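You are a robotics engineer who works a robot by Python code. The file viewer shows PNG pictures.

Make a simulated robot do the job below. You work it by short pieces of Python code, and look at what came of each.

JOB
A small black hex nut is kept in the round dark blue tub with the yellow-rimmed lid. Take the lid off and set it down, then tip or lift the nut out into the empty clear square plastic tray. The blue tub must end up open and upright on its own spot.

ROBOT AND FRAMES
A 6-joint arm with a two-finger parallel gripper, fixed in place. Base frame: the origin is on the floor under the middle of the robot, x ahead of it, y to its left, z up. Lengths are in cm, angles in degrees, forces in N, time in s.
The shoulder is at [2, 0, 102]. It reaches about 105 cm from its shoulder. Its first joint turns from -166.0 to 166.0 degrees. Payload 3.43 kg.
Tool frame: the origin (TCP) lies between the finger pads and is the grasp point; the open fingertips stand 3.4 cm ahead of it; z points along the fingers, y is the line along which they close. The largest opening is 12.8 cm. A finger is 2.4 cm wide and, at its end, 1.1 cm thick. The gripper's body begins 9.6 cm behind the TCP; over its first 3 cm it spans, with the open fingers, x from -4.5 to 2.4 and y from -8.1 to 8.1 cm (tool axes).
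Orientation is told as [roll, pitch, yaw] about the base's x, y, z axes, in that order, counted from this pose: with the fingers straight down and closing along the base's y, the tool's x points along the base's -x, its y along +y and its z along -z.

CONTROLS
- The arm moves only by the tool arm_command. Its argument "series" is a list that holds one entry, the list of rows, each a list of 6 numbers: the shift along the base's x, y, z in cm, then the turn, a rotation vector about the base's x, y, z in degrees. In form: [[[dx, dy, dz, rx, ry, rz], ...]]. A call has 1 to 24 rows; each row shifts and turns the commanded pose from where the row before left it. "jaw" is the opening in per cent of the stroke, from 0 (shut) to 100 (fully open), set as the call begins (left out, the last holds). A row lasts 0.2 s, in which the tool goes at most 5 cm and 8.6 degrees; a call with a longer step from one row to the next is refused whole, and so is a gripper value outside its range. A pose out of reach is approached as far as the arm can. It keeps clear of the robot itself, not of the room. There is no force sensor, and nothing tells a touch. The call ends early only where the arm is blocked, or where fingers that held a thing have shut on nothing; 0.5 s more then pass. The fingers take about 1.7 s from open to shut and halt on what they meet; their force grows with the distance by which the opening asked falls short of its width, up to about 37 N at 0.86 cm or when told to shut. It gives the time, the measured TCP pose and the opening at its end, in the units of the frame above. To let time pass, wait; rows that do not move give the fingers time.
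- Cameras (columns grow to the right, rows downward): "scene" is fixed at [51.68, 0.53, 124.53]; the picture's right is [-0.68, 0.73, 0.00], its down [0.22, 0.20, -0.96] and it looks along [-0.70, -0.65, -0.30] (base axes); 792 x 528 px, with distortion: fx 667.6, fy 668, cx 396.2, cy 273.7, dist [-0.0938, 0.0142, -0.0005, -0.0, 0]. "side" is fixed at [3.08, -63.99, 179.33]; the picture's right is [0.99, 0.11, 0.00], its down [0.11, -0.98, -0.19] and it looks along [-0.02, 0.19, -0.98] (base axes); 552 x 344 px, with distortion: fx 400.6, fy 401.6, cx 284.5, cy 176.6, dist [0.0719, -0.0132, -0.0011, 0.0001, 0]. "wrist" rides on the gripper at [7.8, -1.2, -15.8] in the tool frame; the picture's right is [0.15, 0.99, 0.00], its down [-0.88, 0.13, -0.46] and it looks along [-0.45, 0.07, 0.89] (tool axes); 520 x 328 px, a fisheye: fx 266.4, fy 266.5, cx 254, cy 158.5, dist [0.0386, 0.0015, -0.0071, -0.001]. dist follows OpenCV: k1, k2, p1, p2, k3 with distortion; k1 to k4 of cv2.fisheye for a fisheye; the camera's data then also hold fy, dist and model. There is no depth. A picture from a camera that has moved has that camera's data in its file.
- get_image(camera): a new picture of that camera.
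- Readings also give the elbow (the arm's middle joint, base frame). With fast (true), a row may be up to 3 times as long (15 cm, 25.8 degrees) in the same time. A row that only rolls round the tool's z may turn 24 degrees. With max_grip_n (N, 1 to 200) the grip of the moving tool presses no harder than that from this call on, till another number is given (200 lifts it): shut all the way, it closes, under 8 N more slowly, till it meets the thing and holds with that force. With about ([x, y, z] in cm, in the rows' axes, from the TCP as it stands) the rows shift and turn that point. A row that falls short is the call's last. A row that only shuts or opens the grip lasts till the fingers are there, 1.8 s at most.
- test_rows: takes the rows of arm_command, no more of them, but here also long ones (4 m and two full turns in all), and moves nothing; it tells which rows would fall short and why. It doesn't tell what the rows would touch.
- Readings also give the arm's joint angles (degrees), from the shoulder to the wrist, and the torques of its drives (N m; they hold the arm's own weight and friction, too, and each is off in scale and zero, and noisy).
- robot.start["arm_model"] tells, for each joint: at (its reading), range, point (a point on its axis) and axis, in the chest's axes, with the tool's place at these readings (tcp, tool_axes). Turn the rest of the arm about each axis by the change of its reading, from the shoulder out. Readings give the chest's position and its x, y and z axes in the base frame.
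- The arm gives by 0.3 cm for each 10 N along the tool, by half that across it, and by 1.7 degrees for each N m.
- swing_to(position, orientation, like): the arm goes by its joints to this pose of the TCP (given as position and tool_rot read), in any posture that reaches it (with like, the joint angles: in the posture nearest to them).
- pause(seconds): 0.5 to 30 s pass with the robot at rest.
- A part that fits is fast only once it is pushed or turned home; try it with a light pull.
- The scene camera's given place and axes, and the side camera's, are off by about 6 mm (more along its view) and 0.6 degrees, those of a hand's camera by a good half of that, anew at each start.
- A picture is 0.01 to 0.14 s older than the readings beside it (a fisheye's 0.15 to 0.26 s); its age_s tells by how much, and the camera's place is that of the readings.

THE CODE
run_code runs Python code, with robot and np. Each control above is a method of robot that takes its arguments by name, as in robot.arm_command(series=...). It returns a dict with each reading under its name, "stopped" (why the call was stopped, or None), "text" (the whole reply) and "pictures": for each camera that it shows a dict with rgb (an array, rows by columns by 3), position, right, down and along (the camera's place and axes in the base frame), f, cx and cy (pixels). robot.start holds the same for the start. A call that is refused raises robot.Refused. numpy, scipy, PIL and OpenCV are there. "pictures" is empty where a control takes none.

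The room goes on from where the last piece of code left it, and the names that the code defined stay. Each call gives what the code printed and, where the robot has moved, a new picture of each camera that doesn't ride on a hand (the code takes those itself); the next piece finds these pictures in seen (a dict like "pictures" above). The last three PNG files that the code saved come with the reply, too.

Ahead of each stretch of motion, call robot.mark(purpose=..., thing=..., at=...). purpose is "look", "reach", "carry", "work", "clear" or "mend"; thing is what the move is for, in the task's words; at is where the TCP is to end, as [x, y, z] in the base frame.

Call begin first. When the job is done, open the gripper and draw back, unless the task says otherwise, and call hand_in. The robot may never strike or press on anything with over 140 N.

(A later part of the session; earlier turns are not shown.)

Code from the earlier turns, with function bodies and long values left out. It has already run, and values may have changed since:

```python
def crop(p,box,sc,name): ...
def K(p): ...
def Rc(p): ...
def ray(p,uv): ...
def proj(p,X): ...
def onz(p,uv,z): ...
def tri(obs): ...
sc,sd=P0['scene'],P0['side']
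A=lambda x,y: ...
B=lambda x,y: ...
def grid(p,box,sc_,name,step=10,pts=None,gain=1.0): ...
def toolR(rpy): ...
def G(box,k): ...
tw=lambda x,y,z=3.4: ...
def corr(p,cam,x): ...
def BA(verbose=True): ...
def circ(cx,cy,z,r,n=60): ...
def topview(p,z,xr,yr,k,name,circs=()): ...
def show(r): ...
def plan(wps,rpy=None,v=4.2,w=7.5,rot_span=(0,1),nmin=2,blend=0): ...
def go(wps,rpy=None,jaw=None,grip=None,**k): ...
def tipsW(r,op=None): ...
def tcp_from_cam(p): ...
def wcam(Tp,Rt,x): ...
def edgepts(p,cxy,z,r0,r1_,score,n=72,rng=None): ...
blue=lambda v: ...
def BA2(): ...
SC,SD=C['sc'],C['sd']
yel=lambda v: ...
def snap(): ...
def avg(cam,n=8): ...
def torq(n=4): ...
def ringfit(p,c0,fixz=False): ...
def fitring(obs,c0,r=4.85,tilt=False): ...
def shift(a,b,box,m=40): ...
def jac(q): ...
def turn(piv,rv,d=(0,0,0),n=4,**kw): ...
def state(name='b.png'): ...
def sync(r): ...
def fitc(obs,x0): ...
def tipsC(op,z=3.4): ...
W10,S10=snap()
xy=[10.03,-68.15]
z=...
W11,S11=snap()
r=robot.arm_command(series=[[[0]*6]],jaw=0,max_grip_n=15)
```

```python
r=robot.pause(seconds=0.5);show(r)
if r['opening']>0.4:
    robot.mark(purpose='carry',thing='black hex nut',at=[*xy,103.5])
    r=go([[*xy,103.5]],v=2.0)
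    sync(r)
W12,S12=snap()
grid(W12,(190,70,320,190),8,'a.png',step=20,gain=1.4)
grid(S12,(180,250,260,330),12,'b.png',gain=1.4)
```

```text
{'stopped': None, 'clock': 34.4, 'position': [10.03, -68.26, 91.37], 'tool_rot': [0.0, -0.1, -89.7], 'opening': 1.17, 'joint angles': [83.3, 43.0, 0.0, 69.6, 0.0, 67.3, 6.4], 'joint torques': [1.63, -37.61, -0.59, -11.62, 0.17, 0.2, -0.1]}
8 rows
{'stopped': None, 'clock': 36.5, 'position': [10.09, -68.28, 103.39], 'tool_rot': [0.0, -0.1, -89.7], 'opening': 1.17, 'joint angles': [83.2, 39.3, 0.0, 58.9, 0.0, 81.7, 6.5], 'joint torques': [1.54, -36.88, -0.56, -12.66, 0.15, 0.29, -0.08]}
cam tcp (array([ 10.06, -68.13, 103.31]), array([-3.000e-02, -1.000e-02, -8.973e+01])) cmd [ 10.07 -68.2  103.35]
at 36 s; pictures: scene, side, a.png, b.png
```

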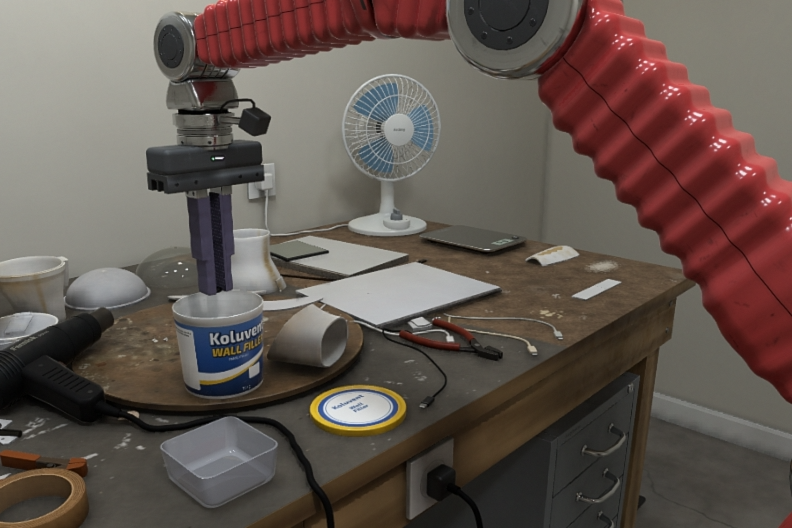

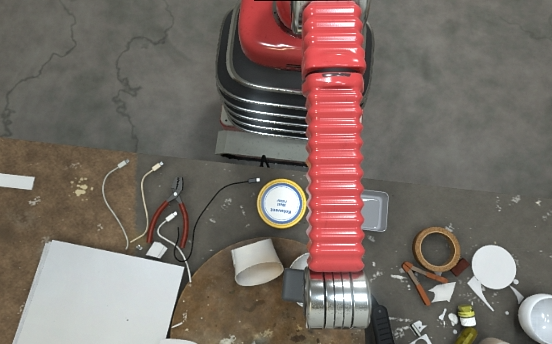

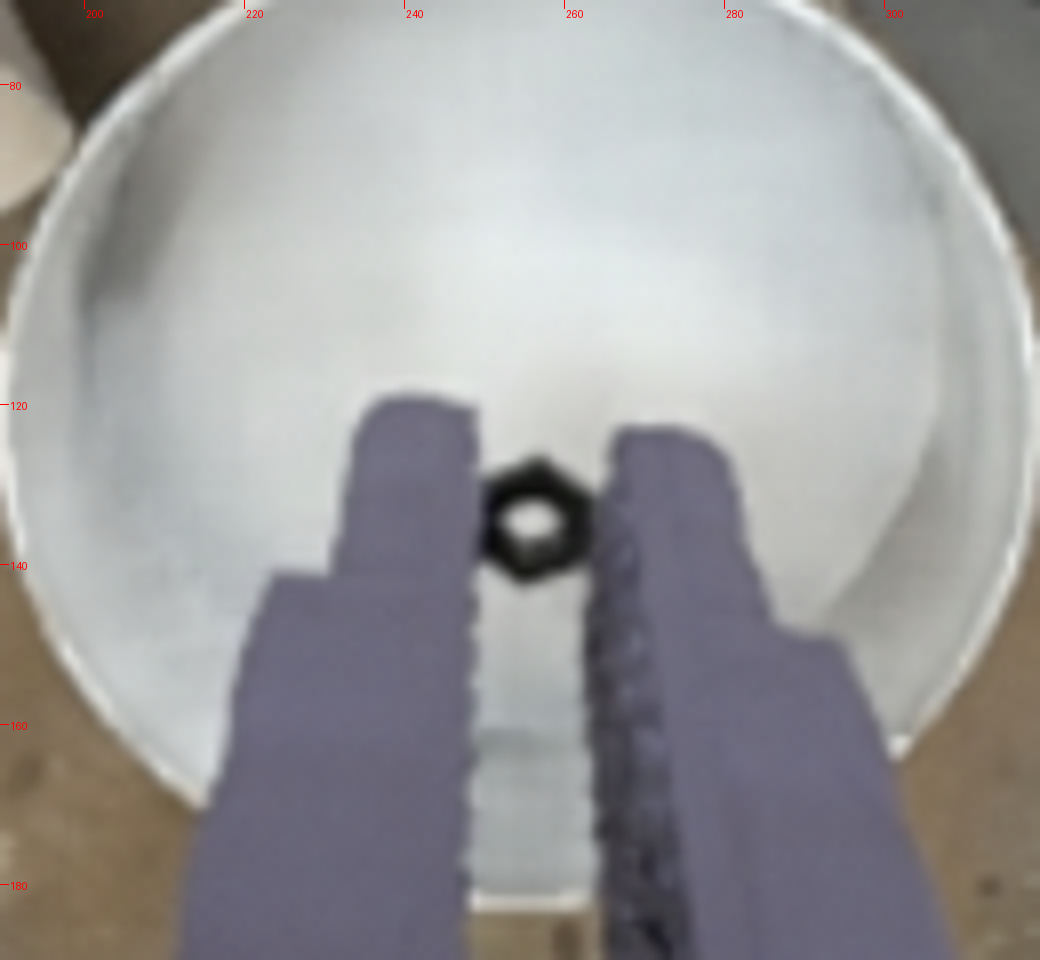

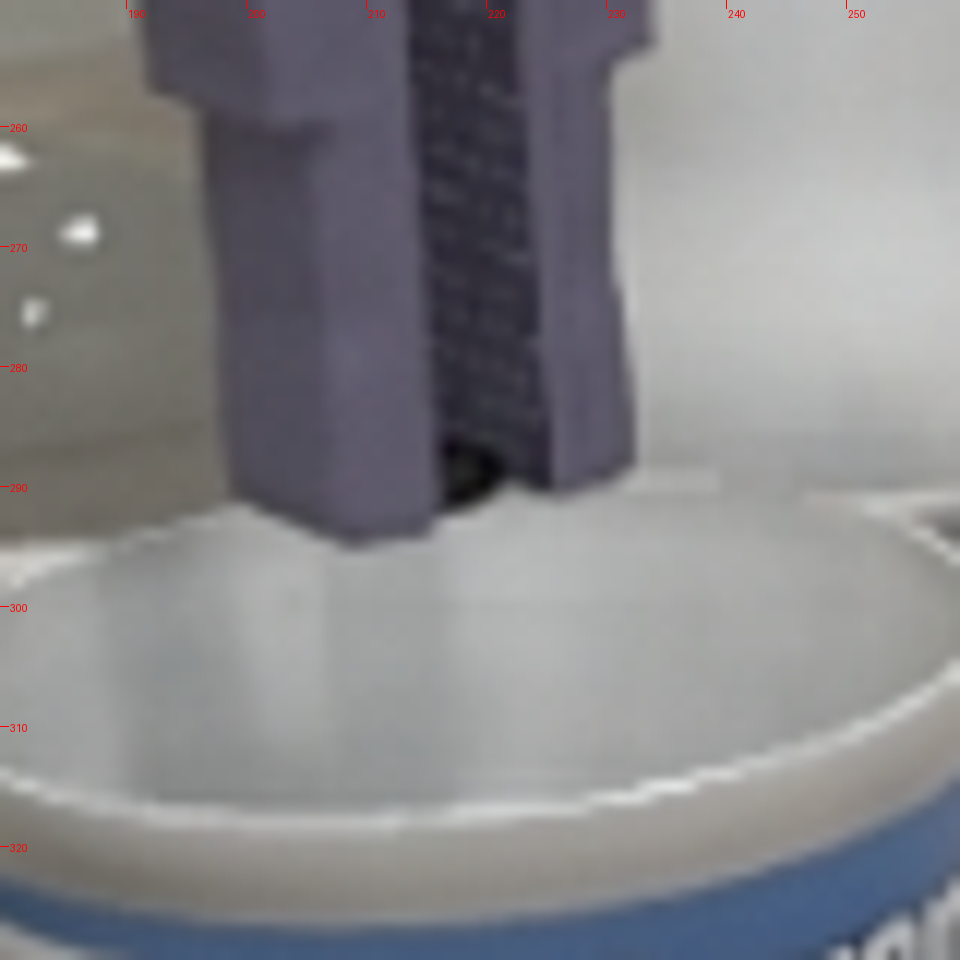

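```python
cs=np.array([tri([(SC,uv1),(SD,uv2)])[0] for uv1,uv2 in [(A(290,874),B(835,165)),(A(590,738),B(655,148)),(A(400,624),B(638,335)),(A(124,748),B(826,352))]]);ty=cs.mean(0);print(ty)
robot.mark(purpose='carry',thing='black hex nut',at=[ty[0],ty[1],89.8])
r=go([[10.5,-67.6,105],[ty[0],ty[1],103.5],[ty[0],ty[1],89.85]],[0,0,-90],blend=5,v=3.0)
W13,S13=snap()
grid(W13,(150,40,360,220),5,'a.png',step=20,gain=1.2)
grid(S13,(150,400,290,520),8,'b.png',gain=1.4)
```

```text
[ 20.9725 -51.9275  89.9425]
14 rows
{'stopped': None, 'clock': 39.7, 'position': [20.77, -52.18, 89.94], 'tool_rot': [0.0, -0.1, -89.7], 'opening': 1.17, 'joint angles': [70.2, 25.7, 0.0, 101.5, -0.1, 52.8, 19.5], 'joint torques': [2.1, -28.59, -0.54, -10.22, 0.13, 0.03, -0.14]}
cam tcp (array([ 20.62, -51.99,  89.97]), array([-1.000e-02,  5.000e-02, -8.971e+01])) cmd [ 20.97 -51.93  89.85]
at 40 s; pictures: scene, side, a.png, b.png
```

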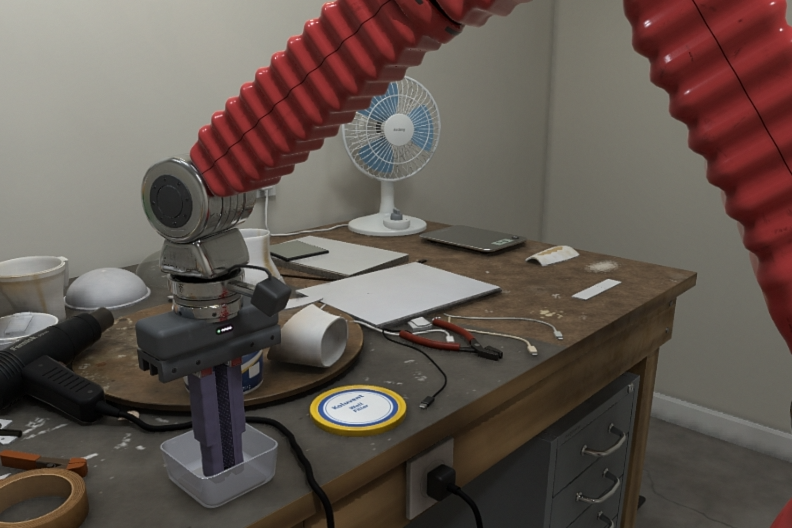

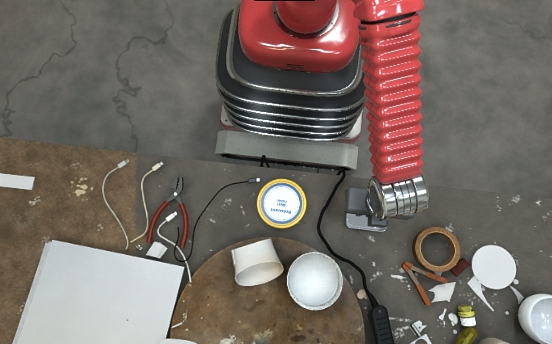

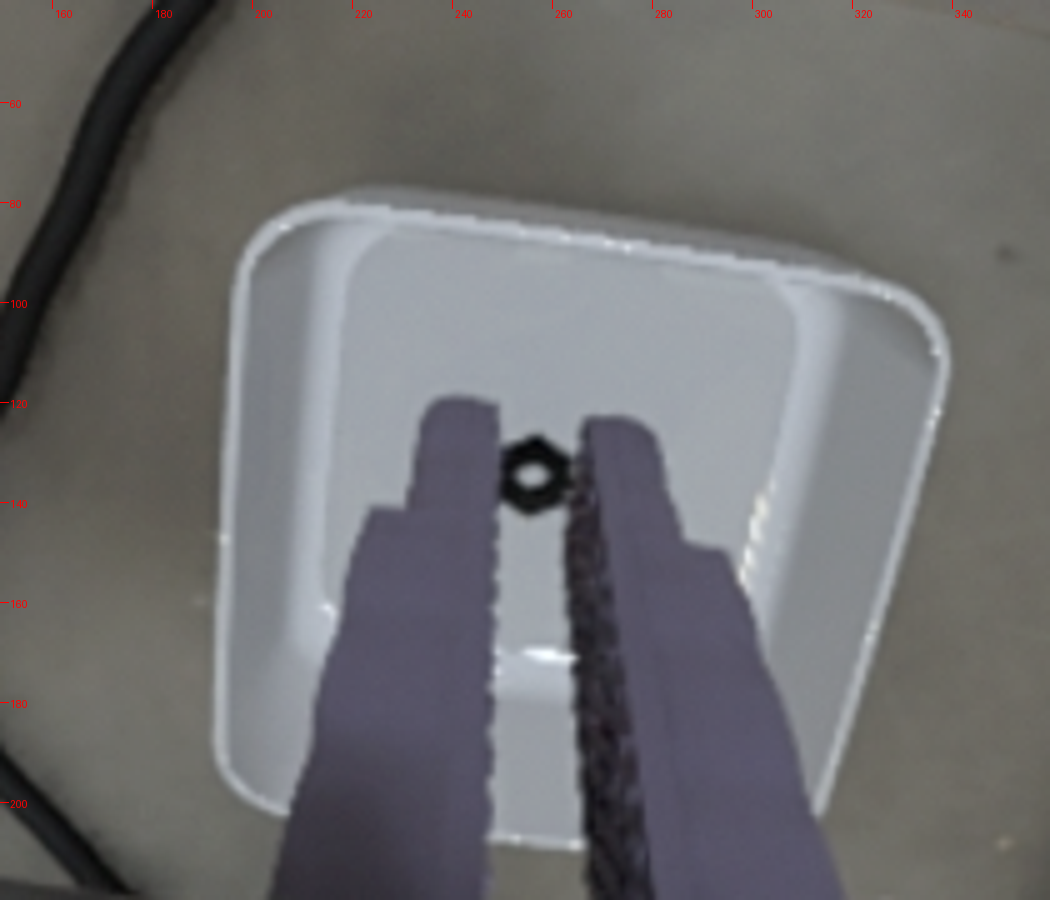

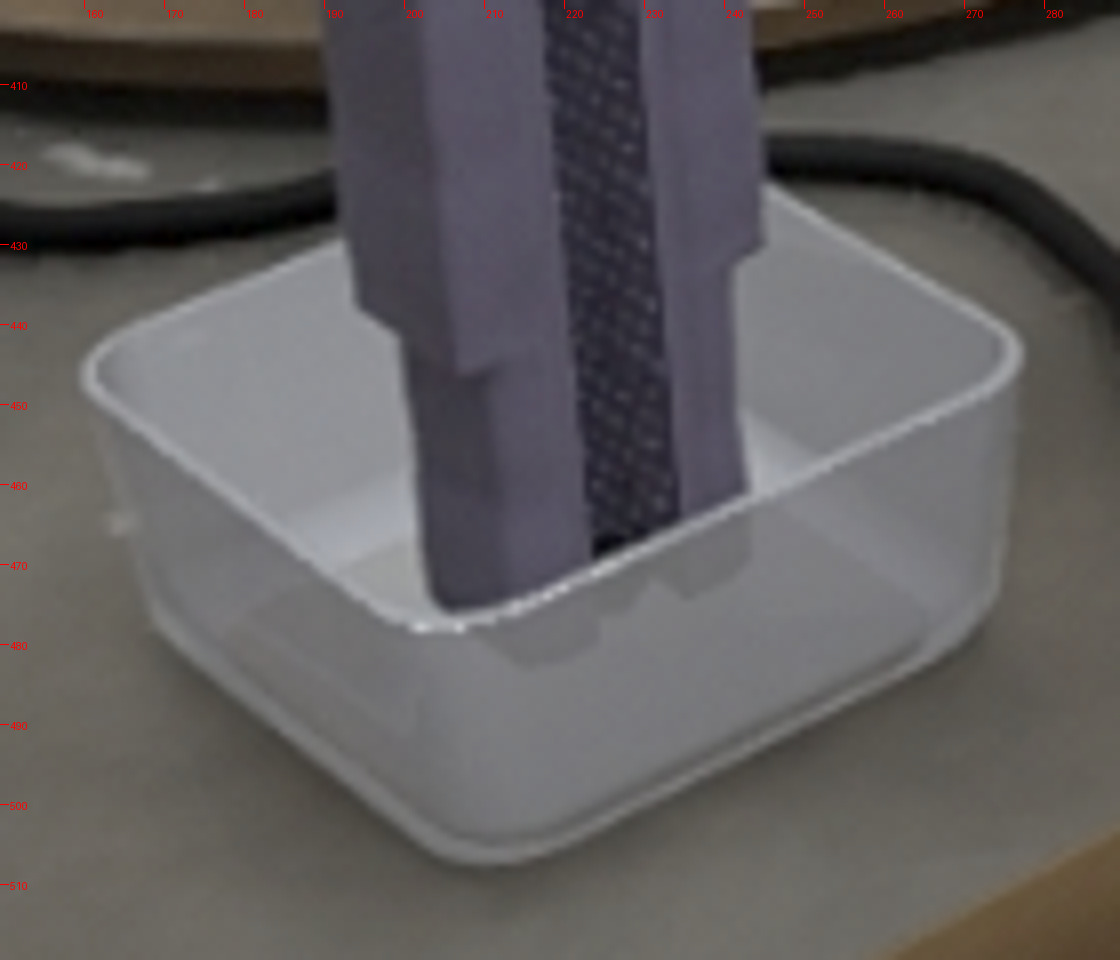

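```python
robot.mark(purpose='carry',thing='black hex nut',at=[ty[0],ty[1],89.65])
r=go([[ty[0],ty[1],89.6]],v=.5,nmin=1)
robot.mark(purpose='clear',thing='black hex nut',at=[ty[0],ty[1],110])
r=robot.arm_command(series=[[[0]*6]],jaw=25,max_grip_n=200);show(r)
assert 2<r['opening']<4
r=go([[ty[0],ty[1],96]],v=2.5)
r=go([[ty[0],ty[1],110]],v=2.5,jaw=100)
sync(r)
W14,S14=snap()
print('tub',shift(sc['rgb'],S14['rgb'],(205,340,258,388),10),'pipe',shift(sc['rgb'],S14['rgb'],(285,320,350,368),10),'tray',shift(sc['rgb'],S14['rgb'],(158,415,280,510),10))
grid(W14,(0,0,520,328),2.5,'a.png',step=20)
grid(S14,(100,260,460,528),3.5,'b.png',gain=1.3,step=20)
grid(robot.get_image(camera='side')['pictures']['side'],(220,160,420,344),5,'c.png',step=20)
```

```text
1 rows
{'stopped': None, 'clock': 40.2, 'position': [20.82, -52.09, 89.76], 'tool_rot': [0.0, -0.2, -89.8], 'opening': 1.17, 'joint angles': [70.2, 25.7, 0.0, 101.6, -0.1, 52.6, 19.6], 'joint torques': [0.9, -25.62, -0.53, -8.38, 0.33, -0.1, -0.01]}
{'stopped': None, 'clock': 41.2, 'position': [20.84, -52.1, 89.73], 'tool_rot': [0.0, 0.0, -90.3], 'opening': 3.16, 'joint angles': [70.2, 25.7, 0.0, 101.5, -0.1, 52.6, 20.1], 'joint torques': [1.76, -25.53, -0.64, -8.93, 0.15, -0.14, -0.1]}
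3 rows
{'stopped': None, 'clock': 42.2, 'position': [20.88, -51.93, 96.04], 'tool_rot': [0.0, -0.1, -90.3], 'opening': 3.16, 'joint angles': [70.1, 21.3, 0.0, 98.2, -0.1, 60.3, 20.2], 'joint torques': [1.42, -27.04, -0.68, -11.44, 0.17, 0.23, -0.06]}
7 rows
{'stopped': None, 'clock': 44.0, 'position': [21.03, -52.04, 110.29], 'tool_rot': [0.0, 0.1, -90.3], 'opening': 12.8, 'joint angles': [70.0, 16.6, 0.0, 84.3, 0.0, 79.1, 20.2], 'joint torques': [2.18, -25.96, -0.61, -12.5, 0.21, 0.27, -0.14]}
cam tcp (array([ 20.99, -52.08, 110.1 ]), array([ 7.000e-02,  1.000e-02, -9.018e+01])) cmd [ 21.01 -52.06 110.2 ]
tub [-1.04 -0.42  0.96] pipe [-0.01  0.29  0.98] tray [-1.73  0.56  0.96]
at 44 s; pictures: scene, side, a.png, b.png, c.png
```

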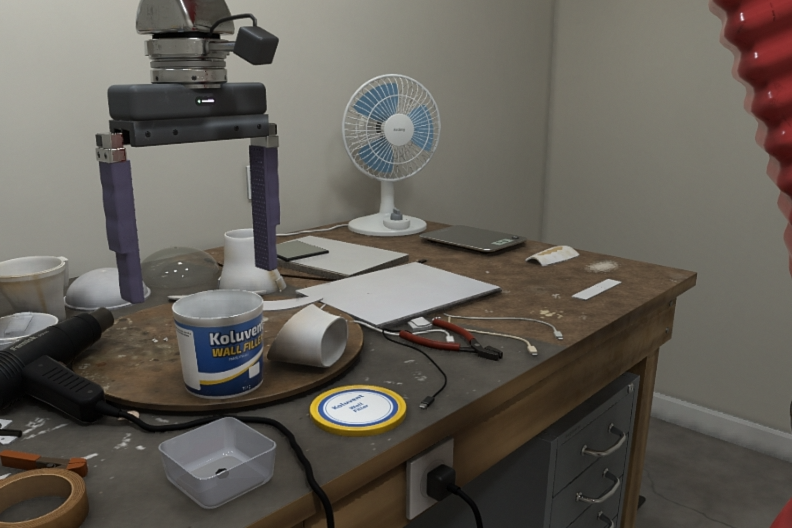

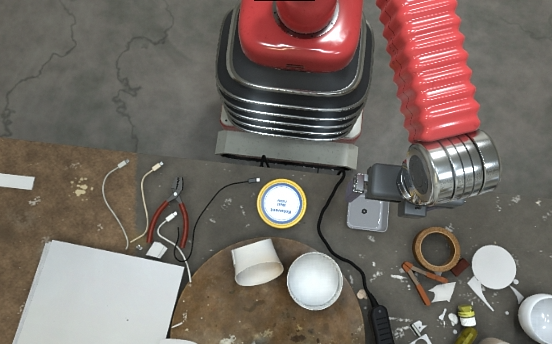

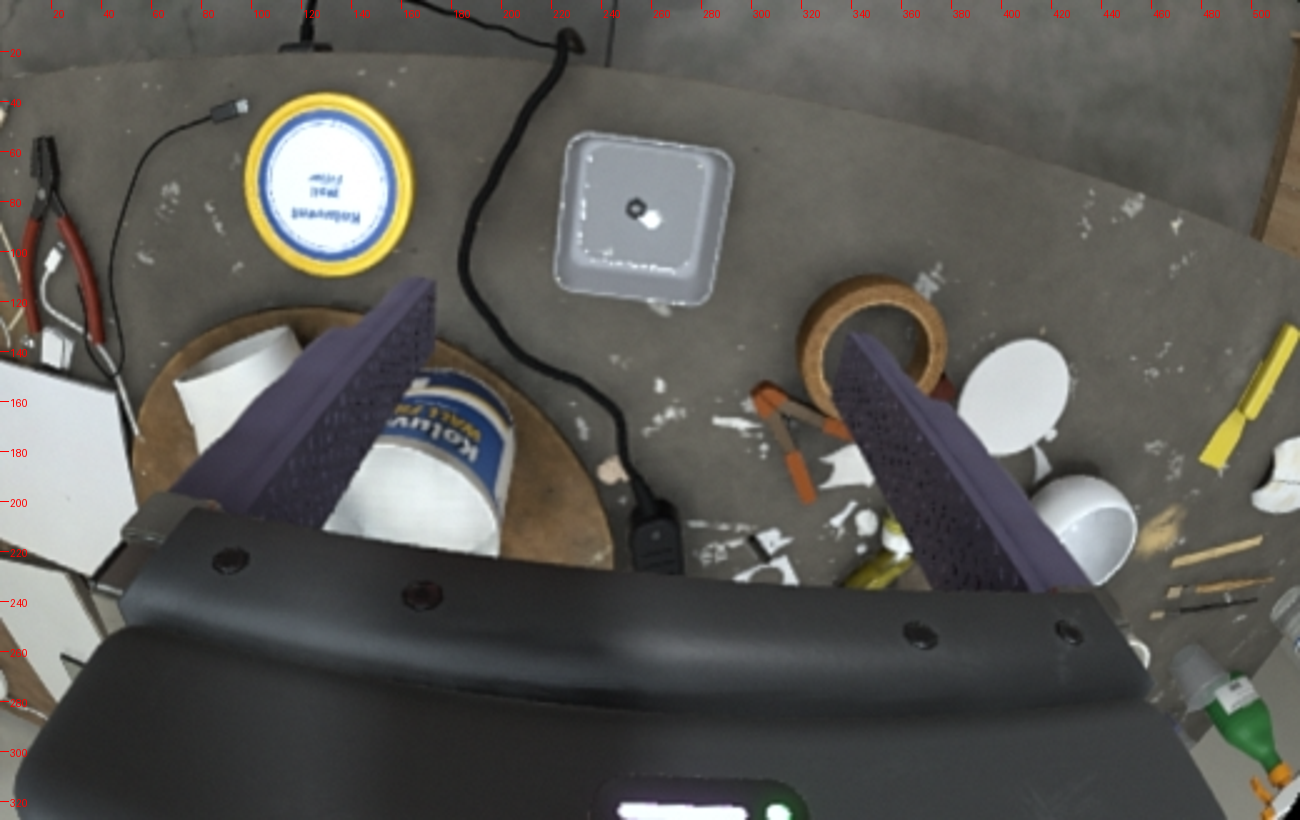

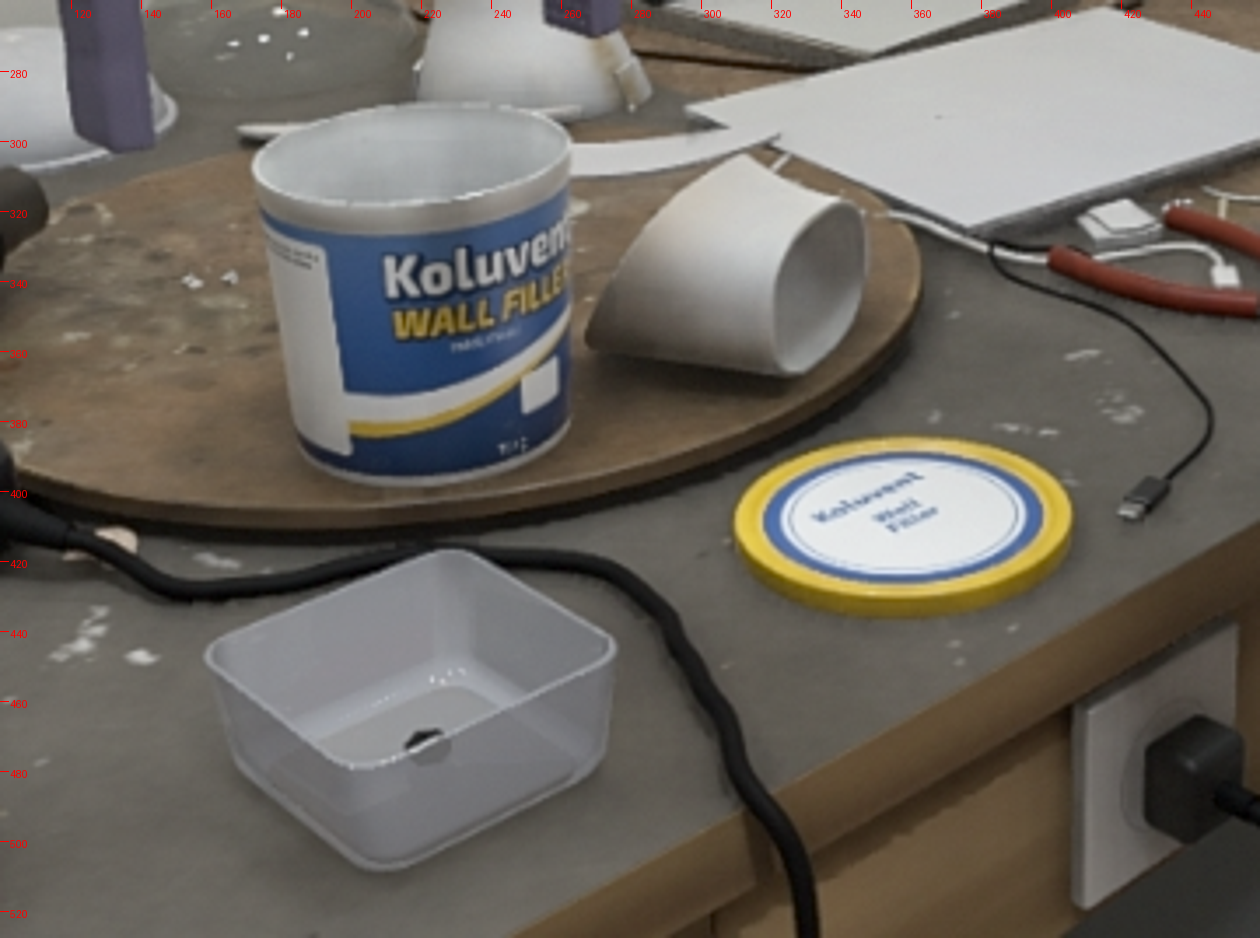

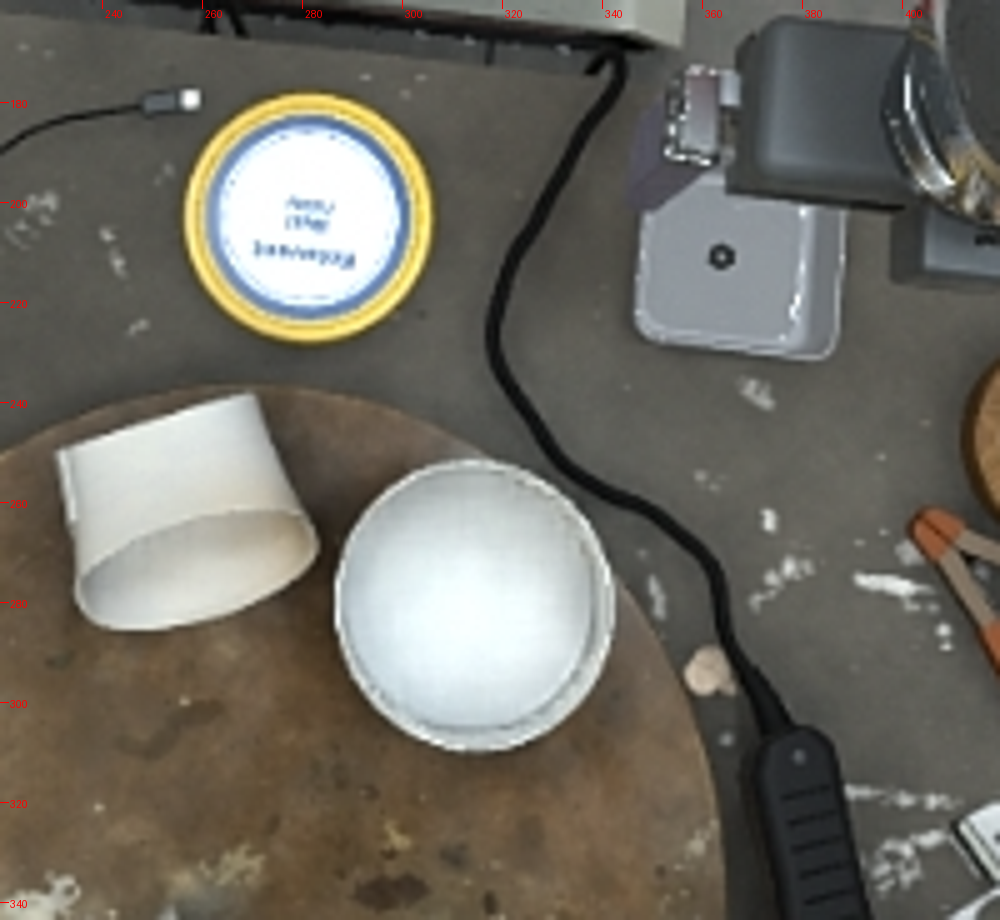

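Request:
hand_in()

```text
Handed in.
```

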